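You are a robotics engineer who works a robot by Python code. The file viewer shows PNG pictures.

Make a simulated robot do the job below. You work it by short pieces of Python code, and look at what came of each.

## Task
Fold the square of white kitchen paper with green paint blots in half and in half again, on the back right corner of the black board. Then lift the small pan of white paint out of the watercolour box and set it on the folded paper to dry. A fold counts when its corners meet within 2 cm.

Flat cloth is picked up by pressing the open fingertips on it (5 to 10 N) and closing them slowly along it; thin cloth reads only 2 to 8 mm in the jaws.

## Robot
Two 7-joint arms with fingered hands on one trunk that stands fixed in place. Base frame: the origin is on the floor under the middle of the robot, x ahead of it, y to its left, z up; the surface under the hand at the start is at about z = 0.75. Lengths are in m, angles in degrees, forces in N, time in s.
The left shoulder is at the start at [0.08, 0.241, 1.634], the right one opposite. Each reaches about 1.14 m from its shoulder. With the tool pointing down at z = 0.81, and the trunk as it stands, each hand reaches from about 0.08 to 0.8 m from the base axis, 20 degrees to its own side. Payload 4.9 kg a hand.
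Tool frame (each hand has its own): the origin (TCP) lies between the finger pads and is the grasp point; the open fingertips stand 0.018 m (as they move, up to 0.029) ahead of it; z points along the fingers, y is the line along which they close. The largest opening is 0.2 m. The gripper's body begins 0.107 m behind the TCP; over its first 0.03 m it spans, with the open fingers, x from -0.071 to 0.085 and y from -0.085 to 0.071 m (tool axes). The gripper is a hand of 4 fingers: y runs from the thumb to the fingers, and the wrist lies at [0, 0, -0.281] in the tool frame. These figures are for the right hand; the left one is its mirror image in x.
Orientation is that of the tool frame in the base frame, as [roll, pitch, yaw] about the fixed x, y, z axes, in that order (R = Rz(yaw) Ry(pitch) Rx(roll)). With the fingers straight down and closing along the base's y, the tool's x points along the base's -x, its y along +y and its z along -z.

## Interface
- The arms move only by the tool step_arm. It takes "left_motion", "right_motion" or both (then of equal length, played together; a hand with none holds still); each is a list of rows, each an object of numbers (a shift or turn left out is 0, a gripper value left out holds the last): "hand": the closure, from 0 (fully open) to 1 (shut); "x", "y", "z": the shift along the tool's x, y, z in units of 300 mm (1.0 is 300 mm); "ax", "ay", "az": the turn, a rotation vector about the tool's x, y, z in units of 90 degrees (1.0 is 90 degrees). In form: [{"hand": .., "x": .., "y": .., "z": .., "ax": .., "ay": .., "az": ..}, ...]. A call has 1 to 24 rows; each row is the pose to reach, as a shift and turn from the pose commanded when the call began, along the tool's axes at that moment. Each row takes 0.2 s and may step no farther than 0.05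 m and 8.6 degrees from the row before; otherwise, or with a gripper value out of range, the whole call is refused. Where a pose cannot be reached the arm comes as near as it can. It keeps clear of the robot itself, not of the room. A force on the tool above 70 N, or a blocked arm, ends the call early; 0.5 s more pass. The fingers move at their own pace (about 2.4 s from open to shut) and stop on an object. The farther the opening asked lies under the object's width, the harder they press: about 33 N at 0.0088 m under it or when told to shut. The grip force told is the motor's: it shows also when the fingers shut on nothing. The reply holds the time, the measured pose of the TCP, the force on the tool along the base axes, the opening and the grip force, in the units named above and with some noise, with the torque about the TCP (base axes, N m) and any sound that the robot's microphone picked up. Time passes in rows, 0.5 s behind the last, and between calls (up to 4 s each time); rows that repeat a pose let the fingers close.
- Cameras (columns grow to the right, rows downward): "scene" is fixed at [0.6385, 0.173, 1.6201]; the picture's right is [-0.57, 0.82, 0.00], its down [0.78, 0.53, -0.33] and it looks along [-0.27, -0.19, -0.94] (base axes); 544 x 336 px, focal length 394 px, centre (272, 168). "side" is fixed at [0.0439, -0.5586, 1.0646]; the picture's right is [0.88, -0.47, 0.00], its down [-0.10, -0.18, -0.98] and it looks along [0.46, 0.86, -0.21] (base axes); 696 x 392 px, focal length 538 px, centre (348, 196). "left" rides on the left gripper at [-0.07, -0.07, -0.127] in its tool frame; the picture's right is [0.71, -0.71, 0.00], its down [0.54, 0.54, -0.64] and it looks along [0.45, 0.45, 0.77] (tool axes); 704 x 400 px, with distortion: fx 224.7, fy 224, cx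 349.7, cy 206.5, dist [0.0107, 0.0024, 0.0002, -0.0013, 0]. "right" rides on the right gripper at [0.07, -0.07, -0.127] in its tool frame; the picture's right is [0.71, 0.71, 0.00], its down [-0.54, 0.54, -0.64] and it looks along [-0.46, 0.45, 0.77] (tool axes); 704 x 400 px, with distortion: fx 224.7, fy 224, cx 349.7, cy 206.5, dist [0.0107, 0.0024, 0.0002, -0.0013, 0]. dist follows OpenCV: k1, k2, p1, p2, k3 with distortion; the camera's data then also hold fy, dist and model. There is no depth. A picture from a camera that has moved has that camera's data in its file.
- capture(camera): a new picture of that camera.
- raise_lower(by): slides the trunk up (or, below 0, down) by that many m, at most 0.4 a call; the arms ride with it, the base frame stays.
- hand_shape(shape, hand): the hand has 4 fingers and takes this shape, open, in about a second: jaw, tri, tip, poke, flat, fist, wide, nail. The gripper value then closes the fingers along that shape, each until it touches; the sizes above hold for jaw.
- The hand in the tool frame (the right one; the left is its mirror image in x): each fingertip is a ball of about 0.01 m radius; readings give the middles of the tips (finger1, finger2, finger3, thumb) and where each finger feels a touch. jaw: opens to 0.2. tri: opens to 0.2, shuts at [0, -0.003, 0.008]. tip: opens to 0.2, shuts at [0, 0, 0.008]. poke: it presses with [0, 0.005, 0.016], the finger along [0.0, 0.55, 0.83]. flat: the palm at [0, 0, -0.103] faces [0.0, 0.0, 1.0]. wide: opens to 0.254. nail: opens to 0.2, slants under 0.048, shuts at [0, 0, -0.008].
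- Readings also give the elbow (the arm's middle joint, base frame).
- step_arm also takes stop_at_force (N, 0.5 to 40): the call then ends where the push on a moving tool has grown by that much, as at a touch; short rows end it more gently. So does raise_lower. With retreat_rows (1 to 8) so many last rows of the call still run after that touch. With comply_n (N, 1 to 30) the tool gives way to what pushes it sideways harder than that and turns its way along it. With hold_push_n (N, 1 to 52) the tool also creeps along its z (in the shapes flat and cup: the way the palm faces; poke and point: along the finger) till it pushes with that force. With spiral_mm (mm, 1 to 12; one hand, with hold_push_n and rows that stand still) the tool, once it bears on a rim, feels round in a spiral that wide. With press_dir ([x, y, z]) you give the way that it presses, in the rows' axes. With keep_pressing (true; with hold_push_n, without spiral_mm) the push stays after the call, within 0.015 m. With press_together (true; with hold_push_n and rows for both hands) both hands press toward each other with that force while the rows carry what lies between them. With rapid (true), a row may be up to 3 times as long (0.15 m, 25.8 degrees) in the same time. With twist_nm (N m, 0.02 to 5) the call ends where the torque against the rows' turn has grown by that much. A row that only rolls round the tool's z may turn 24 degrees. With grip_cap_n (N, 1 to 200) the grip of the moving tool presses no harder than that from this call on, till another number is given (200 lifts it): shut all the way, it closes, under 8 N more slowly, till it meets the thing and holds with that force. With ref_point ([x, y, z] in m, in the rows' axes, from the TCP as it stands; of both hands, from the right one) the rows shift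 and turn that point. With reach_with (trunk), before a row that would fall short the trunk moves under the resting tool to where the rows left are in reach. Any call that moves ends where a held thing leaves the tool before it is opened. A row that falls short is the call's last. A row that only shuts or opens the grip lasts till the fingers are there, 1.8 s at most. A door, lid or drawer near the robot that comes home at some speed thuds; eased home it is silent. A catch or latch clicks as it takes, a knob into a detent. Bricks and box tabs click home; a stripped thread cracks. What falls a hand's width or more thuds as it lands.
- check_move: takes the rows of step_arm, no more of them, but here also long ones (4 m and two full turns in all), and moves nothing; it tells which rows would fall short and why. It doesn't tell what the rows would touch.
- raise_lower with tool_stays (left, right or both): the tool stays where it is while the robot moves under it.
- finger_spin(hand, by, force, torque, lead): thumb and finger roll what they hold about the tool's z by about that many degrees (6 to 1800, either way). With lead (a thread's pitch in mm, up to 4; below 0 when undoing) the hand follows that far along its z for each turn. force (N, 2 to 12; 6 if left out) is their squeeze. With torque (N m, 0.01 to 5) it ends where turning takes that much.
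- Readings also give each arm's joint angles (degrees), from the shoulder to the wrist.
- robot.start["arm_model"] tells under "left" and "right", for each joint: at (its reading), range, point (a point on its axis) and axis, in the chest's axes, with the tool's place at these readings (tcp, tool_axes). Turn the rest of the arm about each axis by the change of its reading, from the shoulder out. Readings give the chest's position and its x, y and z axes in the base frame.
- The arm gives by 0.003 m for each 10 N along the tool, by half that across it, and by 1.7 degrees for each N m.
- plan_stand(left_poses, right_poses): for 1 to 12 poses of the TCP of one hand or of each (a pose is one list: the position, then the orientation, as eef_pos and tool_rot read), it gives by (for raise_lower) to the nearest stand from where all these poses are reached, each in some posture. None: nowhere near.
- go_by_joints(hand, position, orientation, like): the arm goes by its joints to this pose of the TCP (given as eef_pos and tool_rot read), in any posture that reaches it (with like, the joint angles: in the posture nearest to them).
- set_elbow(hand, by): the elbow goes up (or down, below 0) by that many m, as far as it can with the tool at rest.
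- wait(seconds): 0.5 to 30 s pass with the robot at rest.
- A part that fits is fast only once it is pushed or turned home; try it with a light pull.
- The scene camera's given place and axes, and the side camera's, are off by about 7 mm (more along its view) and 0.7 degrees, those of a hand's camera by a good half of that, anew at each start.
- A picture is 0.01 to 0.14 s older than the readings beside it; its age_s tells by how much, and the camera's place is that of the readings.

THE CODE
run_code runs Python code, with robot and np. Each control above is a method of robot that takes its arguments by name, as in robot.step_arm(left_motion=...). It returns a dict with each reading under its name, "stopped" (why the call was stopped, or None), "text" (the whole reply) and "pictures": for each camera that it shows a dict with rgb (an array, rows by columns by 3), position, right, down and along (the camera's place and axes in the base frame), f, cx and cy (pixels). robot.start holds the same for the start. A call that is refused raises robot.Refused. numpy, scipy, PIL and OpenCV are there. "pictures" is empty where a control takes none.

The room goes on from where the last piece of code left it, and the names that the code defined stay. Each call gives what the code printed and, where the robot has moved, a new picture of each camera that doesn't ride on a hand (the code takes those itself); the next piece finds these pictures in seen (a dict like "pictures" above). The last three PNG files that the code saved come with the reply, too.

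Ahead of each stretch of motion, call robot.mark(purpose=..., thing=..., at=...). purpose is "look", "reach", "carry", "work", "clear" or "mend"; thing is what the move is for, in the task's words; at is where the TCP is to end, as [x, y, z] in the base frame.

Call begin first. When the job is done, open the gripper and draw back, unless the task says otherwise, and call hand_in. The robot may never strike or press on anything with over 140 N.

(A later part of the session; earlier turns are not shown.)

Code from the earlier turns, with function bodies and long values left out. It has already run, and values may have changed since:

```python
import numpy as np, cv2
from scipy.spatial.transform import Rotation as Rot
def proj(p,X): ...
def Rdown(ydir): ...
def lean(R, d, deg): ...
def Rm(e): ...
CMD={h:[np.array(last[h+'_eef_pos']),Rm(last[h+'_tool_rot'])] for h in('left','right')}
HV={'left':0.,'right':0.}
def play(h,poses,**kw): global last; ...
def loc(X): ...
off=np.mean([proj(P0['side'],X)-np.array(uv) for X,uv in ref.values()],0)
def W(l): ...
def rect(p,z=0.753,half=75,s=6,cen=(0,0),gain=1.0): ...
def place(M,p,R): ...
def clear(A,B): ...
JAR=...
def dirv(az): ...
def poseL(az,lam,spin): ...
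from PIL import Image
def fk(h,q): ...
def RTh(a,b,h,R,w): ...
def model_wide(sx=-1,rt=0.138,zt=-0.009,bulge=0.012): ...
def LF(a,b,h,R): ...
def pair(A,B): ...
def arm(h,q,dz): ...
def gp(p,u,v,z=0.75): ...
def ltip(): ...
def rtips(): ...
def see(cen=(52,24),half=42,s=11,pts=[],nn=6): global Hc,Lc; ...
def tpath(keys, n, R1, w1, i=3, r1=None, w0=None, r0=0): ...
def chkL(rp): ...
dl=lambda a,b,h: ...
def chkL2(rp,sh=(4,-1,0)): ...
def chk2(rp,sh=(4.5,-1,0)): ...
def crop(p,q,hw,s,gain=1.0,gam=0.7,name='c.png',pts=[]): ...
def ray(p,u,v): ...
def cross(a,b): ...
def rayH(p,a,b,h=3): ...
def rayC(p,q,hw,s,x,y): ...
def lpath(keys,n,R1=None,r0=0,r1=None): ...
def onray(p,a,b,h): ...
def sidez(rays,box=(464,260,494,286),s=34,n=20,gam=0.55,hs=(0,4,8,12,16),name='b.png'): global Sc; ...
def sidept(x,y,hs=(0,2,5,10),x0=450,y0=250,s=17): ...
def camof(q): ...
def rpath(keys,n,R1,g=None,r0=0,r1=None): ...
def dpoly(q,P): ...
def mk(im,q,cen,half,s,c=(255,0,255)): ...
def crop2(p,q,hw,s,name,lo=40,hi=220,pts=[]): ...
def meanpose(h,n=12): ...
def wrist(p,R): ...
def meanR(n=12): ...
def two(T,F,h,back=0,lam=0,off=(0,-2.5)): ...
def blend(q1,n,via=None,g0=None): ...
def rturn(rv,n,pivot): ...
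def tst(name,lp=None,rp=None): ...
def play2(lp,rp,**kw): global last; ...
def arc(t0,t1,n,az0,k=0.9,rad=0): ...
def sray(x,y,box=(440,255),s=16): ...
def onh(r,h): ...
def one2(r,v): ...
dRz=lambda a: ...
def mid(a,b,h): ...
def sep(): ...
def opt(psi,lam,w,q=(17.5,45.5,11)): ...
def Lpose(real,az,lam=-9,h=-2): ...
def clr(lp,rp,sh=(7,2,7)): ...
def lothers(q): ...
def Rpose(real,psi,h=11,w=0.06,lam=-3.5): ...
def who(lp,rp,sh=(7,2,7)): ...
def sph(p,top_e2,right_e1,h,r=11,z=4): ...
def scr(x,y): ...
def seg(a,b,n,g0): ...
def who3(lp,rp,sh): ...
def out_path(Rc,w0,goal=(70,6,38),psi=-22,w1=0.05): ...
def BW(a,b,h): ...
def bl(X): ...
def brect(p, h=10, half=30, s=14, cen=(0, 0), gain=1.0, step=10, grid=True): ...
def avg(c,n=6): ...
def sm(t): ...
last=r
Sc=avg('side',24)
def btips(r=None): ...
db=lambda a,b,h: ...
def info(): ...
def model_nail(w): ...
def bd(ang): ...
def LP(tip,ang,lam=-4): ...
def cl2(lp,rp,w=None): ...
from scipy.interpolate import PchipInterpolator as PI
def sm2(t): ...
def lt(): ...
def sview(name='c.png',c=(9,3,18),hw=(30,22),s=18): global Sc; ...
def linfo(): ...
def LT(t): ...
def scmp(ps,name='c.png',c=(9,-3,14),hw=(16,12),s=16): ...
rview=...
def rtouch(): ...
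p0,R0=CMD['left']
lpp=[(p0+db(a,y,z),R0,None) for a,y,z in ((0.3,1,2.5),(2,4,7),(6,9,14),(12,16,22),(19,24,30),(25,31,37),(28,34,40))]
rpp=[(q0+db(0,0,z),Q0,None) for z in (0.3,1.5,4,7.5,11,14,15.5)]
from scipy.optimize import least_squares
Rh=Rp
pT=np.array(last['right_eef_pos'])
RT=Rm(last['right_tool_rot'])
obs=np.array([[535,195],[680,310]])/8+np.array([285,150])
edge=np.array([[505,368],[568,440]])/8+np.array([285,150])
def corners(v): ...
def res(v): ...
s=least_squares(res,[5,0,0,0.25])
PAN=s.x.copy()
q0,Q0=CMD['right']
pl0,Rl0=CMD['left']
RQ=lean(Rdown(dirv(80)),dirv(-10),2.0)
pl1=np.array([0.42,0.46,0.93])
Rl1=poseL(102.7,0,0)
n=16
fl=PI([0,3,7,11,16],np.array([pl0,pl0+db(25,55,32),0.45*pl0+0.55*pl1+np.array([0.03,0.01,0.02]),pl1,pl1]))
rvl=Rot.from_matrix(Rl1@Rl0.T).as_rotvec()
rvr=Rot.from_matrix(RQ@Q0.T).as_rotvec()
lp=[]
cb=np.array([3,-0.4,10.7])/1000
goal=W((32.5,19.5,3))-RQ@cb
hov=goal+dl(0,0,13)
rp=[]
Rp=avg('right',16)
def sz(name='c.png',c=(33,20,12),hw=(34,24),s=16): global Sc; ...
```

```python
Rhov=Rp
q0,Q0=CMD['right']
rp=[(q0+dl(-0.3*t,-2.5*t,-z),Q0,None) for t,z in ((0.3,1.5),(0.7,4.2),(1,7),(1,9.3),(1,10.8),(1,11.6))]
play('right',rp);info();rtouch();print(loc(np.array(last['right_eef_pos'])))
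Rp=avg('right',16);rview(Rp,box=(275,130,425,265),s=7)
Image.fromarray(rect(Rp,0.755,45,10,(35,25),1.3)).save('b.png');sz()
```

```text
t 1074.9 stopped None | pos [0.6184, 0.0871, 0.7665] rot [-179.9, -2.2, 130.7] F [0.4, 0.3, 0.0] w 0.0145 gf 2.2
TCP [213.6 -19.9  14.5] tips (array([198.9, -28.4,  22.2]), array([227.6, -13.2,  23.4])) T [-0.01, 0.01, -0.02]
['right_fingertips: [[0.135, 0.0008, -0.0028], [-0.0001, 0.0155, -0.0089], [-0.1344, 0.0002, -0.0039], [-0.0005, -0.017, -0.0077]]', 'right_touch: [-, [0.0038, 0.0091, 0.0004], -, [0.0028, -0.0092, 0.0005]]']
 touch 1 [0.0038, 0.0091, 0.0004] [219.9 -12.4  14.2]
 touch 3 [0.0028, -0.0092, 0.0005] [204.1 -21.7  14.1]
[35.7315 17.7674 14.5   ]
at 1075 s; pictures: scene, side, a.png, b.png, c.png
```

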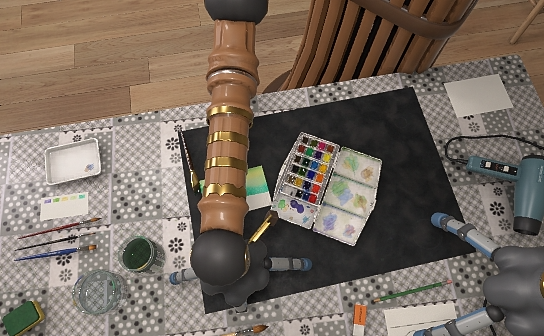

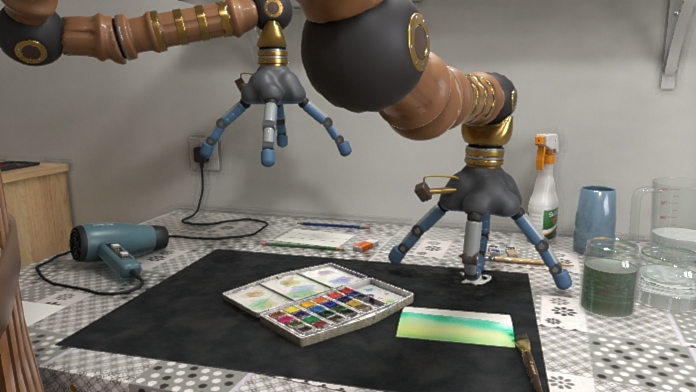

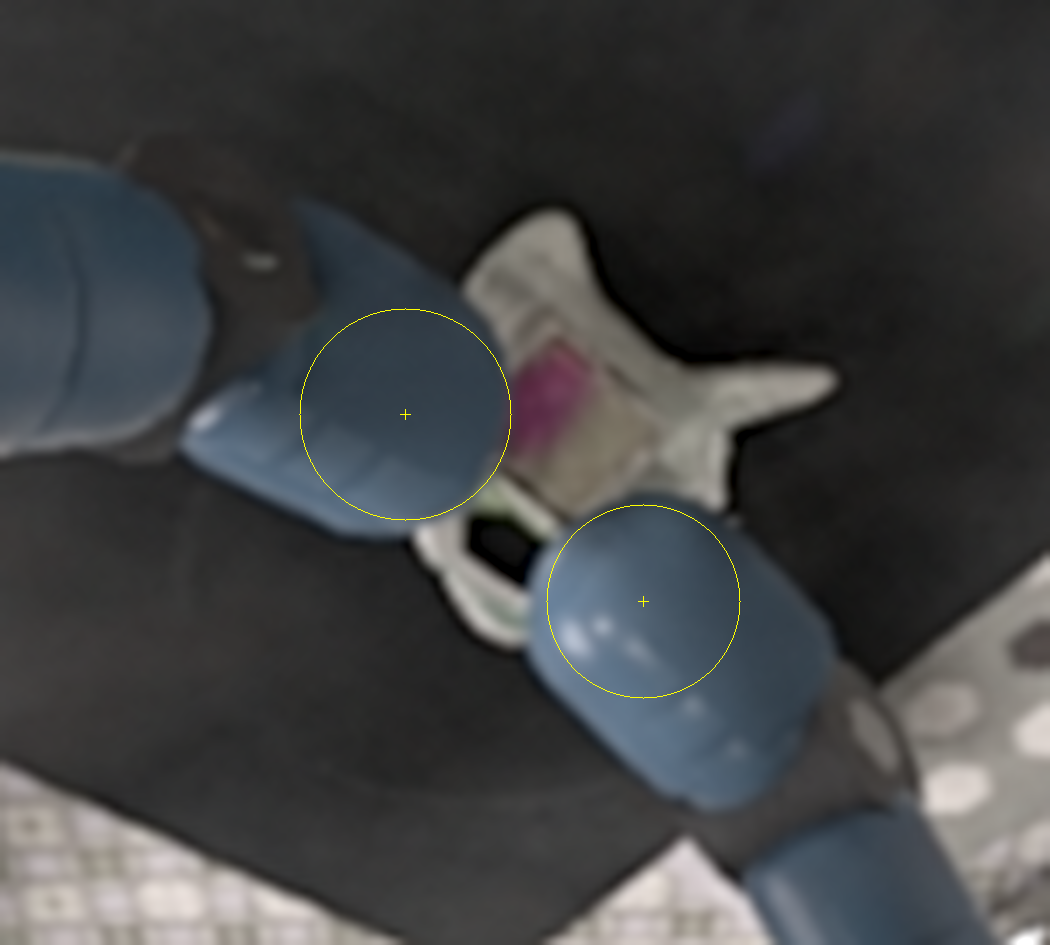

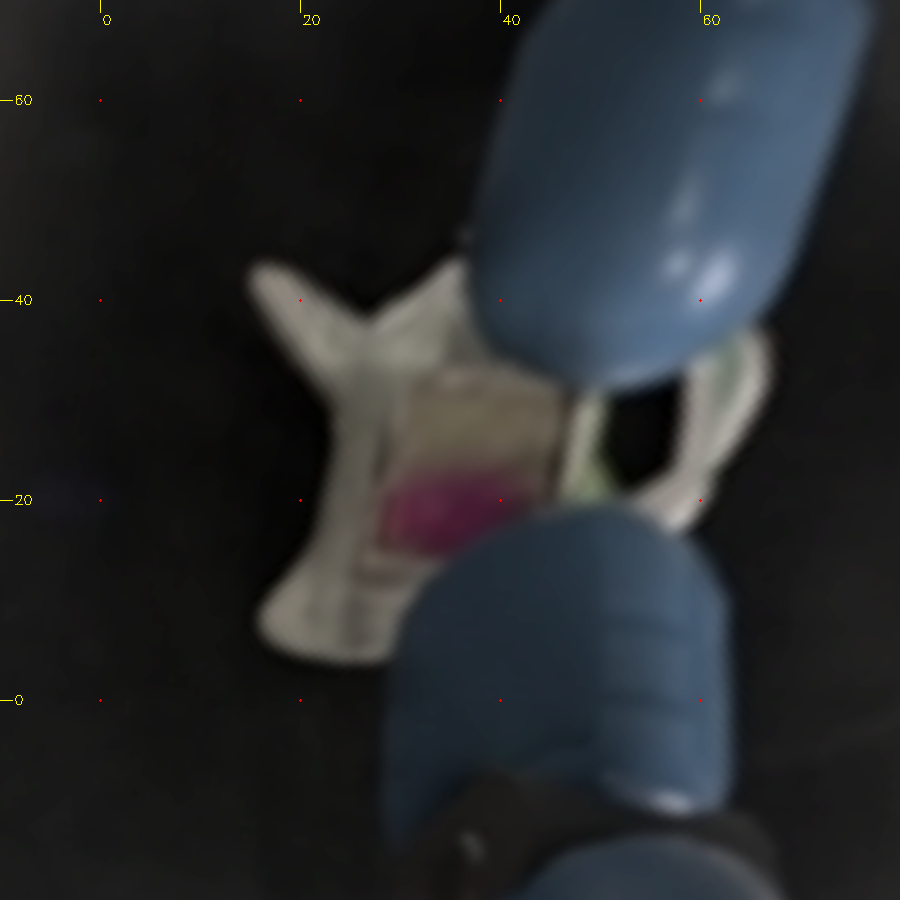

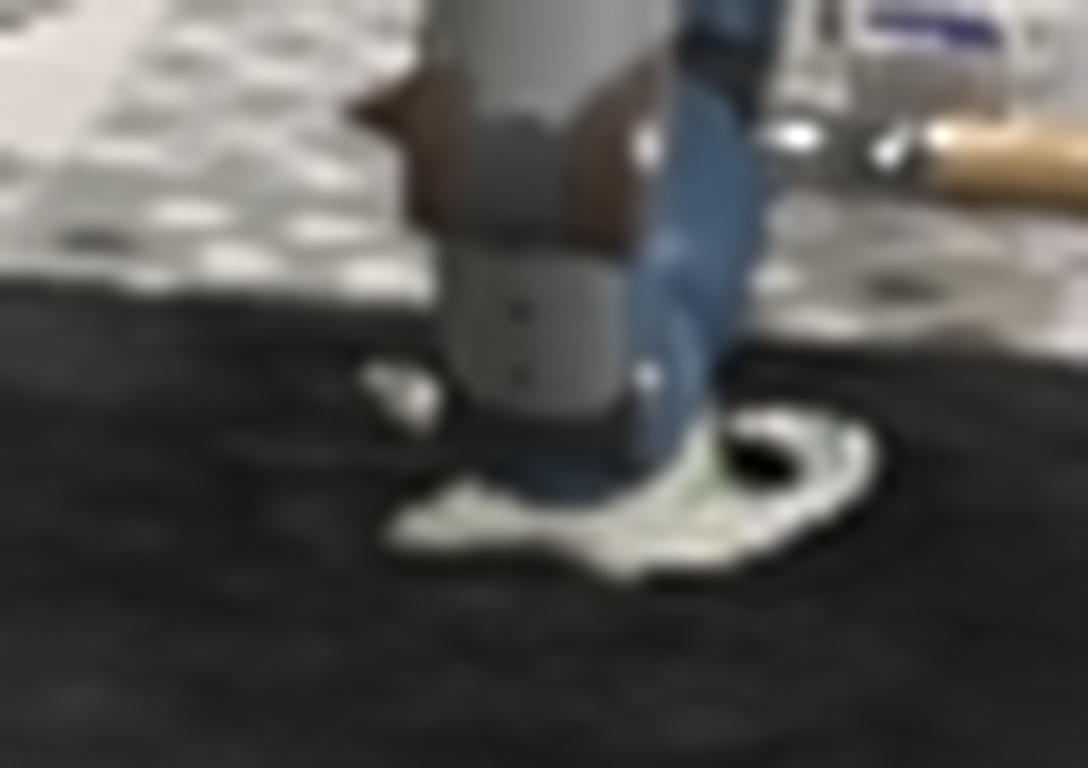

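```python
q0,Q0=CMD['right']
rp=[(q0+dl(0,0,-z),Q0,g) for z,g in ((0.6,None),(1.1,None),(1.2,1-0.019/0.2),(1.15,1-0.023/0.2),(1.1,1-0.028/0.2))]
play('right',rp);info();rtouch();print(loc(np.array(last['right_eef_pos'])))
Rp=avg('right',16);rview(Rp,box=(275,130,425,265),s=7)
Image.fromarray(rect(Rp,0.755,45,10,(35,25),1.3)).save('b.png');sz()
```

```text
t 1076.8 stopped None | pos [0.6182, 0.0869, 0.7657] rot [-179.9, -2.2, 130.7] F [-0.1, -0.2, 0.0] w 0.0283 gf 0.0
TCP [213.4 -20.1  13.7] tips (array([192.9, -31.4,  21. ]), array([235.5,  -8.7,  22.2])) T [-0.01, -0.02, 0.02]
['right_fingertips: [[0.1459, -0.0005, -0.0131], [0.0003, 0.0249, -0.0085], [-0.1442, 0.0, -0.0121], [-0.0004, -0.0234, -0.0073]]']
[35.7035 17.486  13.7   ]
at 1077 s; pictures: scene, side, a.png, b.png, c.png
```

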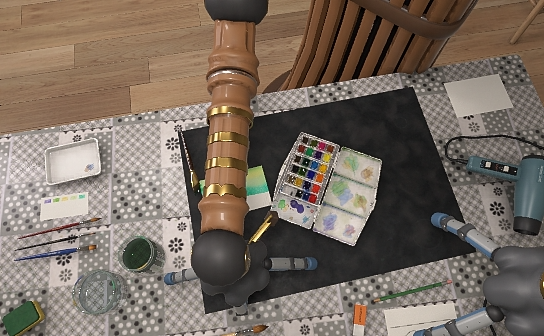

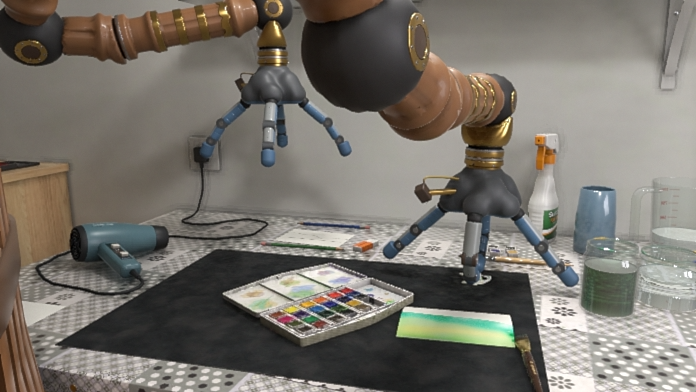

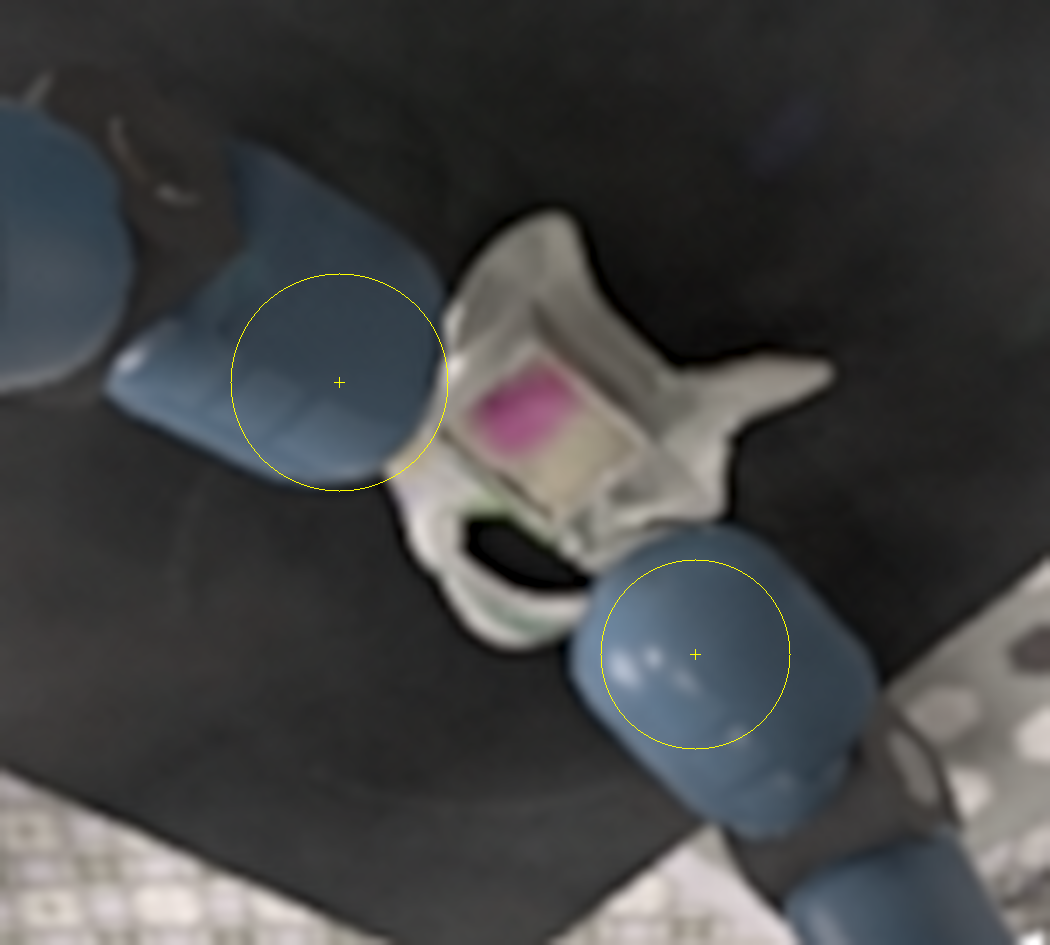

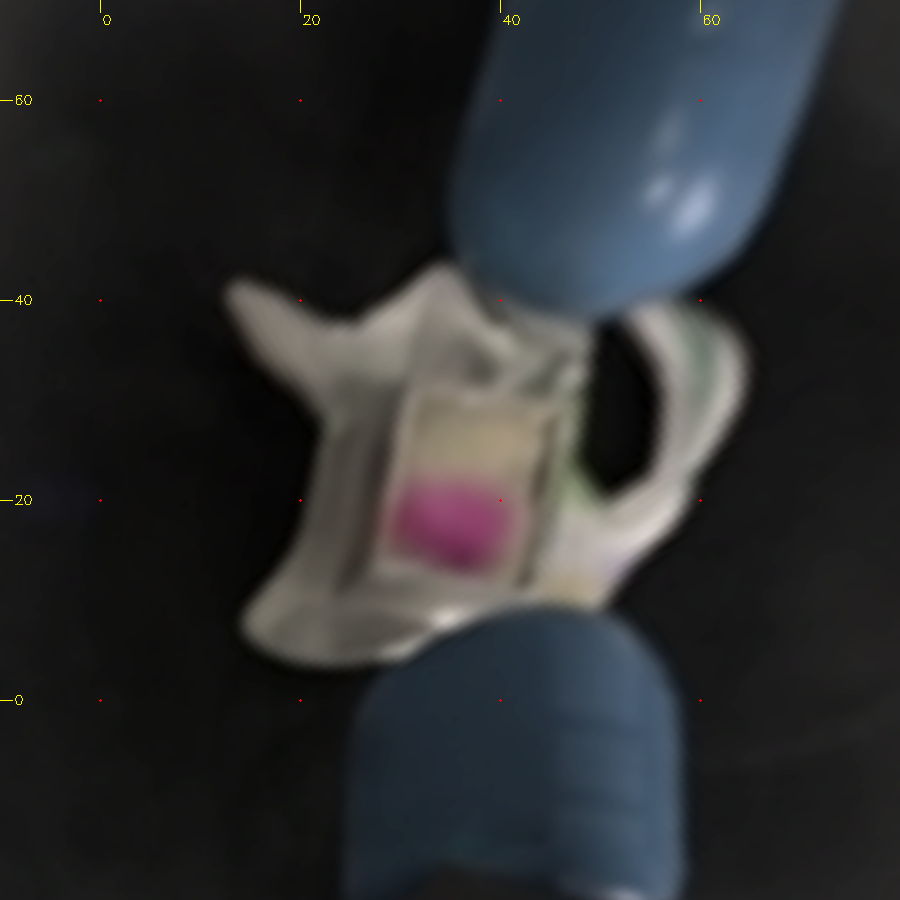

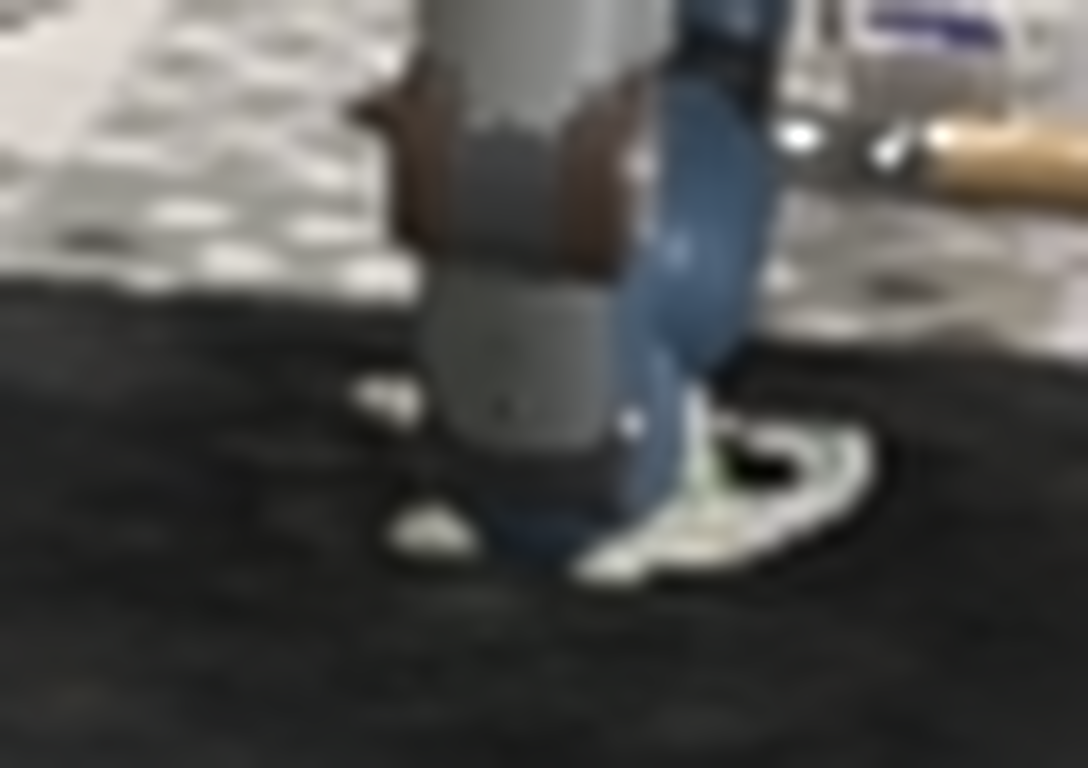

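```python
q0,Q0=CMD['right']
rp=[(q0+dl(a,b,z),Q0,g) for a,b,z,g in ((0,0,2,None),(0,0,6,1-0.033/0.2),(0,0,12,1-0.04/0.2),(0,0,19,1-0.046/0.2),(1,1,26,None),(3,3,31,None))]
robot.mark(purpose='clear',thing='small pan of white paint',at=[float(x) for x in rp[-1][0]])
play('right',rp);info();print(loc(np.array(last['right_eef_pos'])))
Rp=avg('right',20);print(loc(np.array(Rp['position'])))
crop2(Rp,(36,26,5),48,10,'a.png',lo=20,hi=200)
Image.fromarray(rect(Rp,0.755,45,10,(35,25),1.2)).save('b.png');sz()
```

```text
t 1078.5 stopped None | pos [0.6227, 0.0871, 0.7968] rot [-179.9, -2.2, 130.7] F [-0.1, -0.2, 0.1] w 0.0472 gf 0.1
TCP [217.8 -20.9  44.8] tips (array([189.5, -35.8,  54.1]), array([247.5,  -6.3,  52.1])) T [0.06, 0.02, -0.03]
['right_fingertips: [[0.1459, -0.0005, -0.0131], [-0.0003, 0.0331, -0.0074], [-0.1442, 0.0, -0.0121], [0.0001, -0.032, -0.0092]]']
[39.0578 20.4924 44.8   ]
[-35.7822 -37.5878 173.    ]
at 1078 s; pictures: scene, side, a.png, b.png, c.png
```

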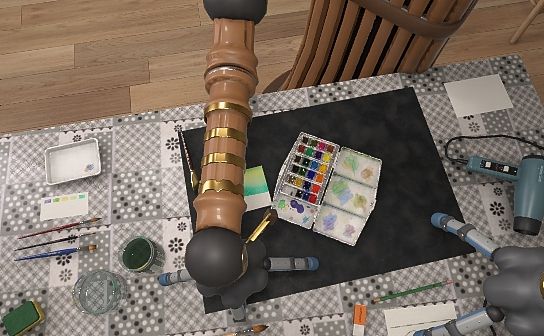

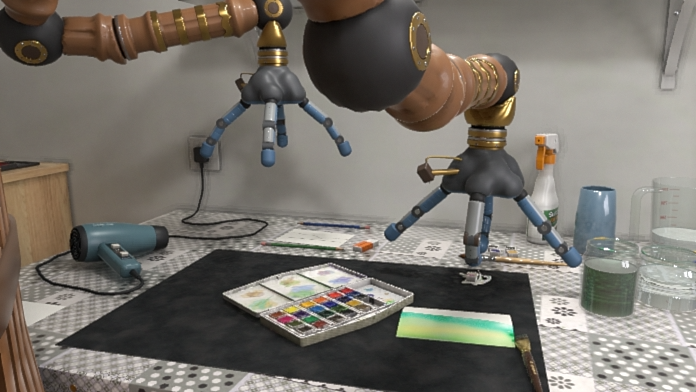

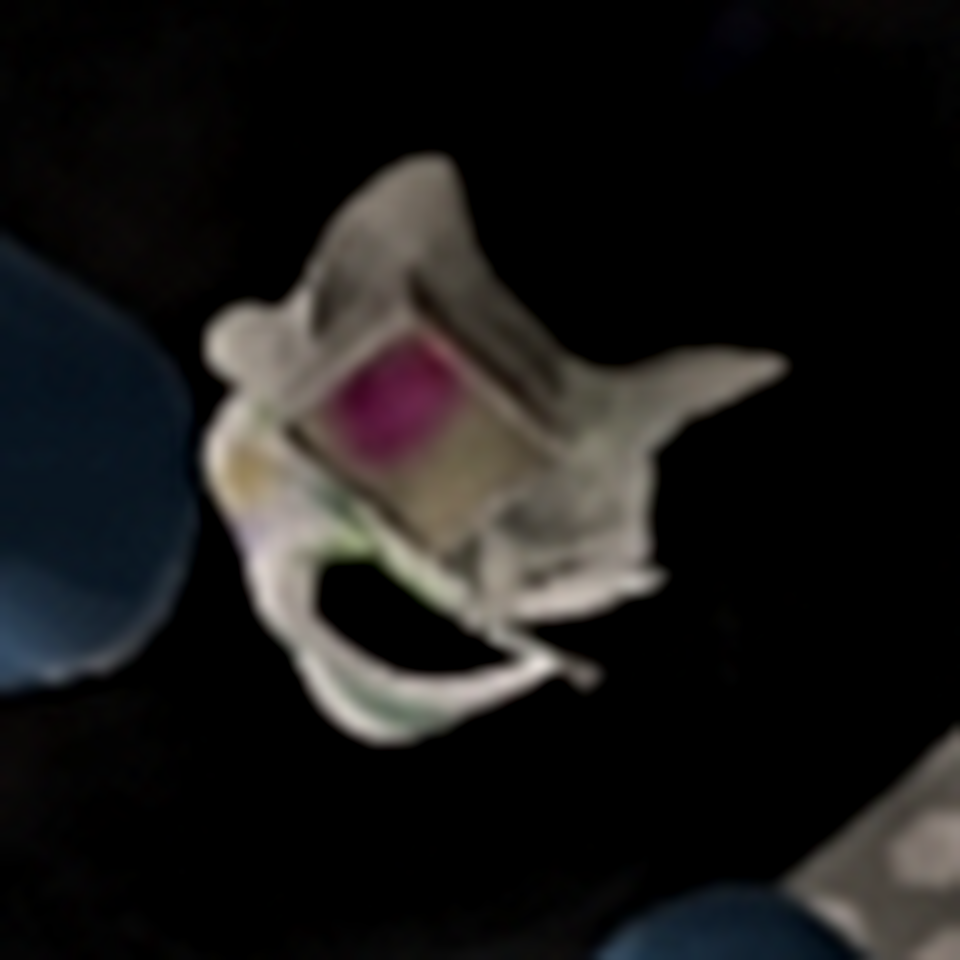

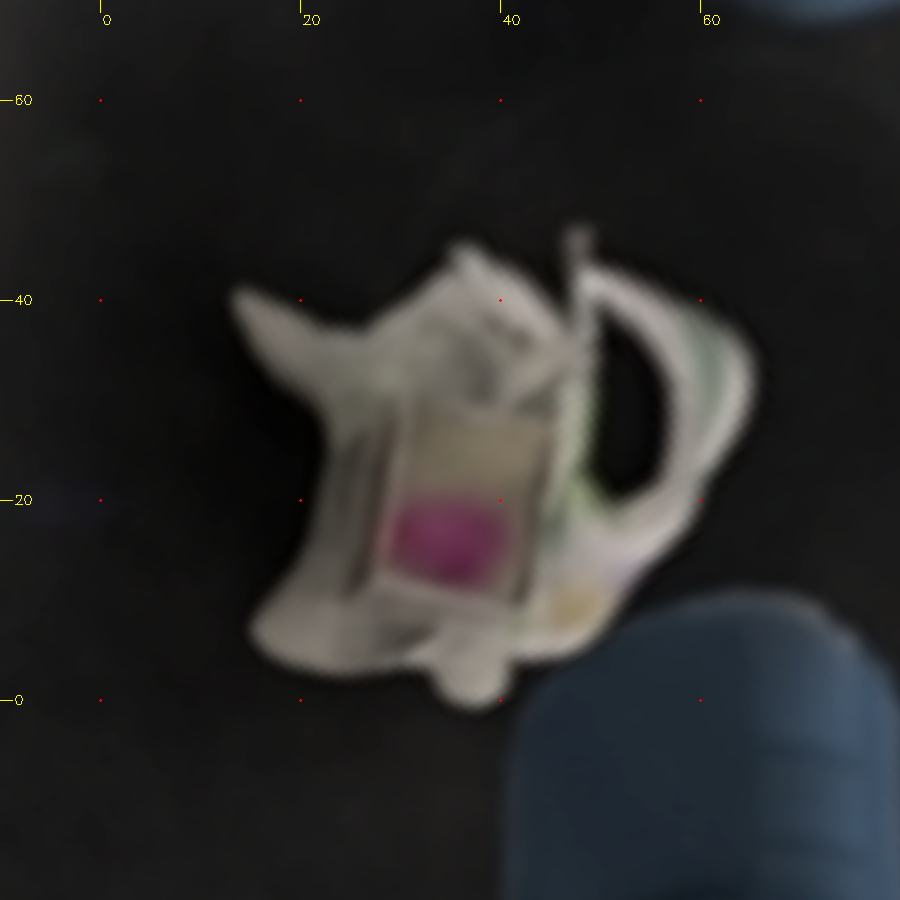

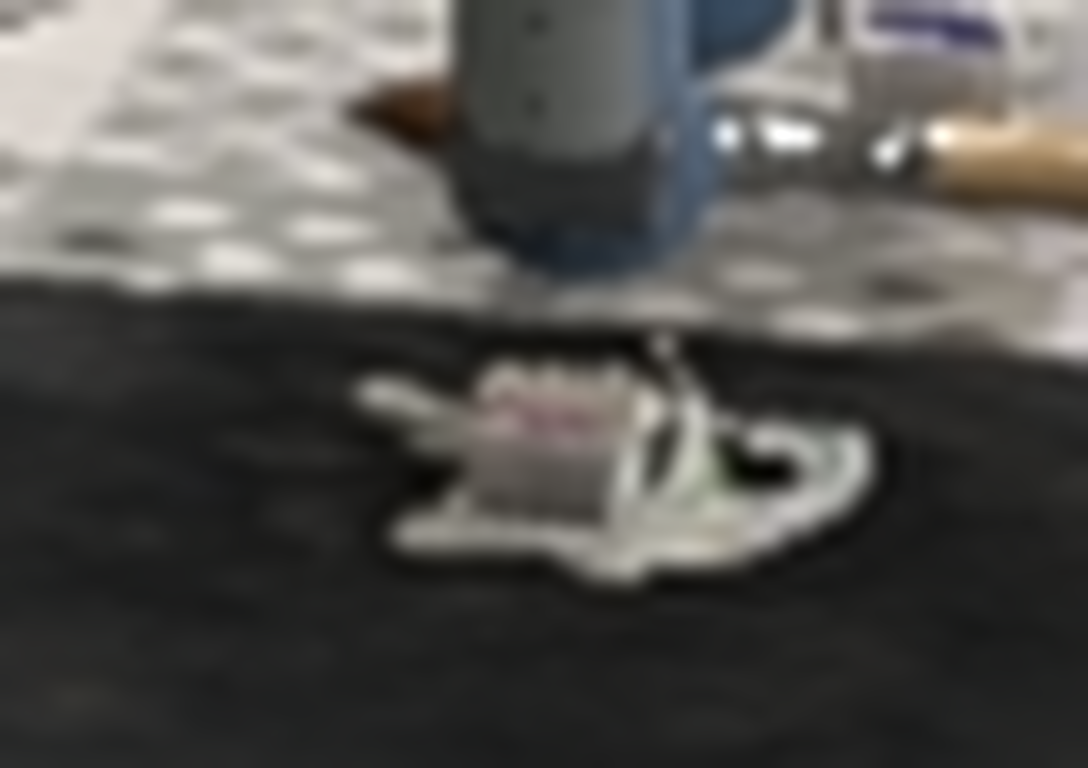

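```python
Rfin=Rp;Sfin=Sc
u,v=np.array(proj(Sc,W((33,20,12))))-off;bx=(int(u)-34,int(v)-24)
for nm,(ap,sp) in {'C':((47.8,47.2),(660,343)),'D':((48,43.2),(722,418))}.items():
    print(nm,cross(rayH(Rp,ap[0],ap[1],3),sray(sp[0],sp[1],box=bx)))
q0,Q0=CMD['right'];q1=np.array([0.46,-0.04,0.94]);Q1=Rdown(dirv(80))
rv=Rot.from_matrix(Q1@Q0.T).as_rotvec();n=13;rp=[]
for j in range(1,n+1):
    t=sm((j-2)/10);tz=sm(j/9)
    rp.append((q0+(q1-q0)*np.array([t,t,tz]),Rot.from_rotvec(rv*t).as_matrix()@Q0,HV['right']*(1-min(1,max(0,(j-2)/7)))))
c=[round(clear(place(model_nail(0.2*(1-b[2])),b[0],b[1]),JAR)*1000) for b in rp];print(c)
print([float(cl2((CMD['left'][0],CMD['left'][1],None),b)[0]) for b in rp])
tst('back',rp=rp)
if min(c)>=10:
    robot.mark(purpose='clear',thing='small pan of white paint',at=[float(x) for x in q1])
    play('right',rp)
    sz()
    Sn=avg('scene',16);crop2(Sn,(36,24,5),22,20,'a.png',lo=0,hi=255)
    Image.fromarray(cv2.resize(Sn['rgb'],None,fx=2.5,fy=2.5,interpolation=cv2.INTER_LANCZOS4)).save('b.png')
```

```text
C (array([44. , 43.3, 10.8]), array([43.2, 43.2, 10.3]))
D (array([48.8, 43.9,  1.5]), array([50. , 44.1,  2.1]))
[18, 20, 9, 10, 27, 49, 73, 96, 116, 130, 142, 150, 150]
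[209.1, 202.5, 202.1, 201.0, 195.7, 195.0, 199.5, 208.2, 219.1, 230.0, 239.5, 245.9, 245.9]
back | ['every row is in reach']
at 1078 s; pictures: scene, side
```

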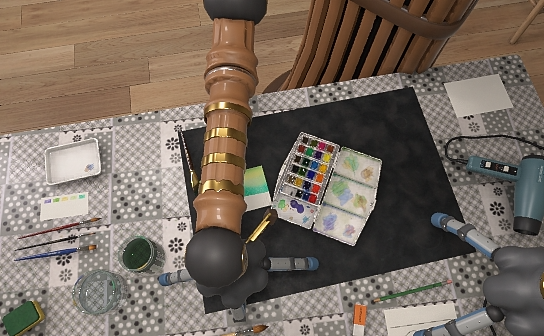

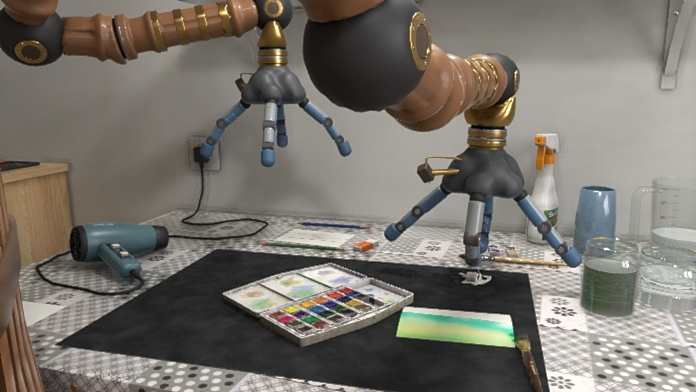

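```python
n=14;rp=[]
for j in range(1,n+1):
    t=sm((j-3.5)/10);tz=sm(j/8.5)
    rp.append((q0+(q1-q0)*np.array([t,t,tz]),Rot.from_rotvec(rv*t).as_matrix()@Q0,HV['right']*(1-min(1,max(0,(j-2)/7)))))
c=[round(clear(place(model_nail(0.2*(1-b[2])),b[0],b[1]),JAR)*1000) for b in rp];print(c)
if min(c)>=10:
    robot.mark(purpose='clear',thing='small pan of white paint',at=[float(x) for x in q1])
    play('right',rp)
    sz()
    Sn=avg('scene',16);crop2(Sn,(36,24,5),22,20,'a.png',lo=0,hi=255)
    Image.fromarray(cv2.resize(Sn['rgb'],None,fx=2.5,fy=2.5,interpolation=cv2.INTER_LANCZOS4)).save('b.png')
```

```text
[18, 19, 18, 24, 35, 53, 71, 86, 98, 109, 123, 136, 146, 150]
t 1083.0 stopped None | pos [0.4606, -0.0404, 0.9396] rot [179.8, -0.3, 130.4] F [0.3, 0.8, -0.2] w 0.1988 gf 0.1
at 1083 s; pictures: scene, side, c.png, a.png, b.png
```

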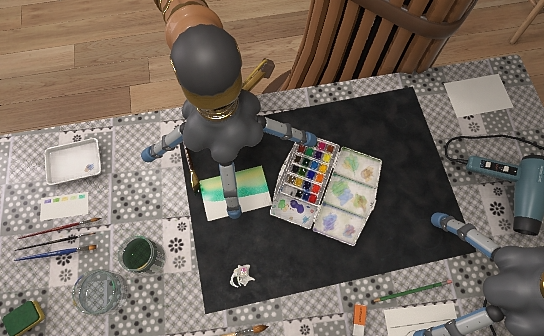

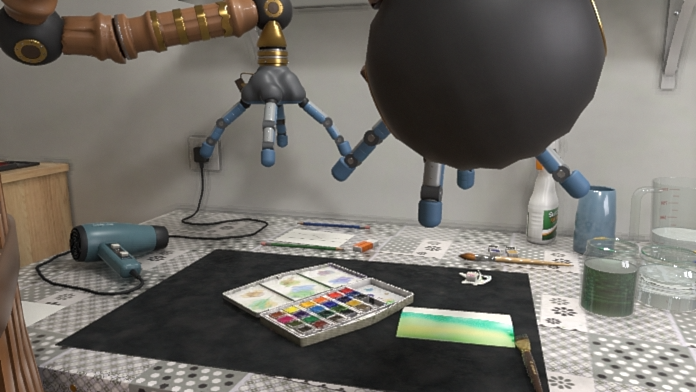

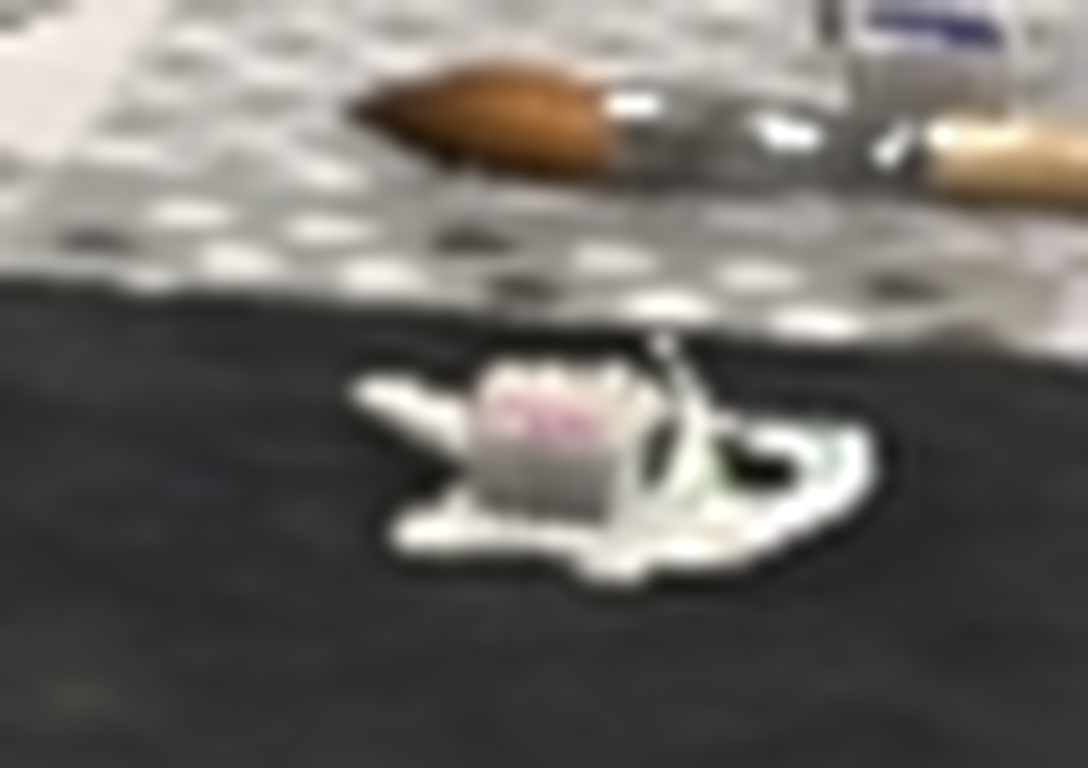

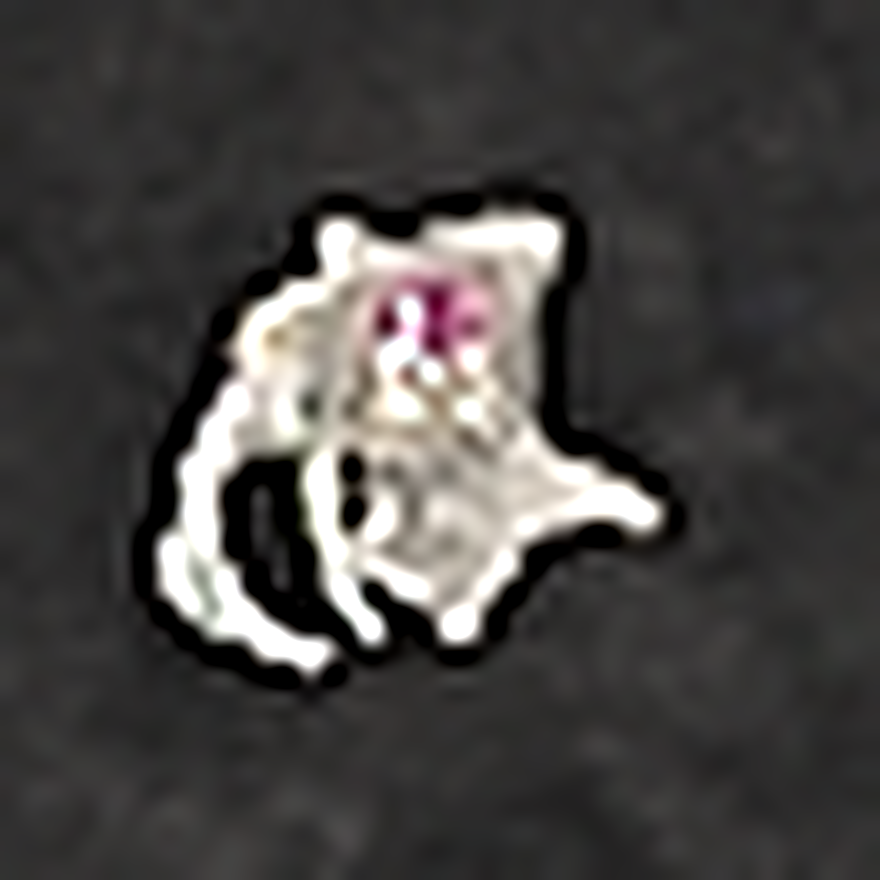

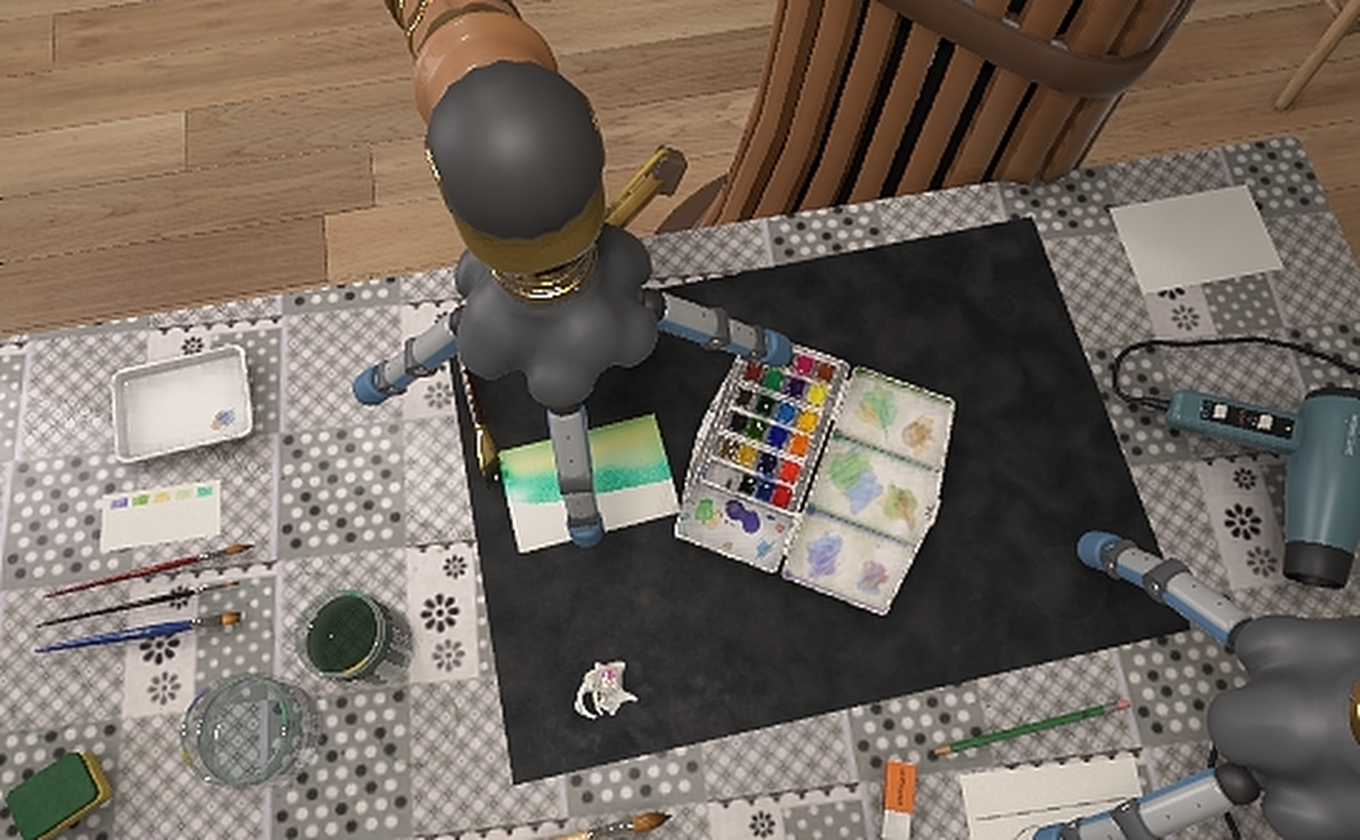

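Request:
hand_in()

```text
Handed in.
```

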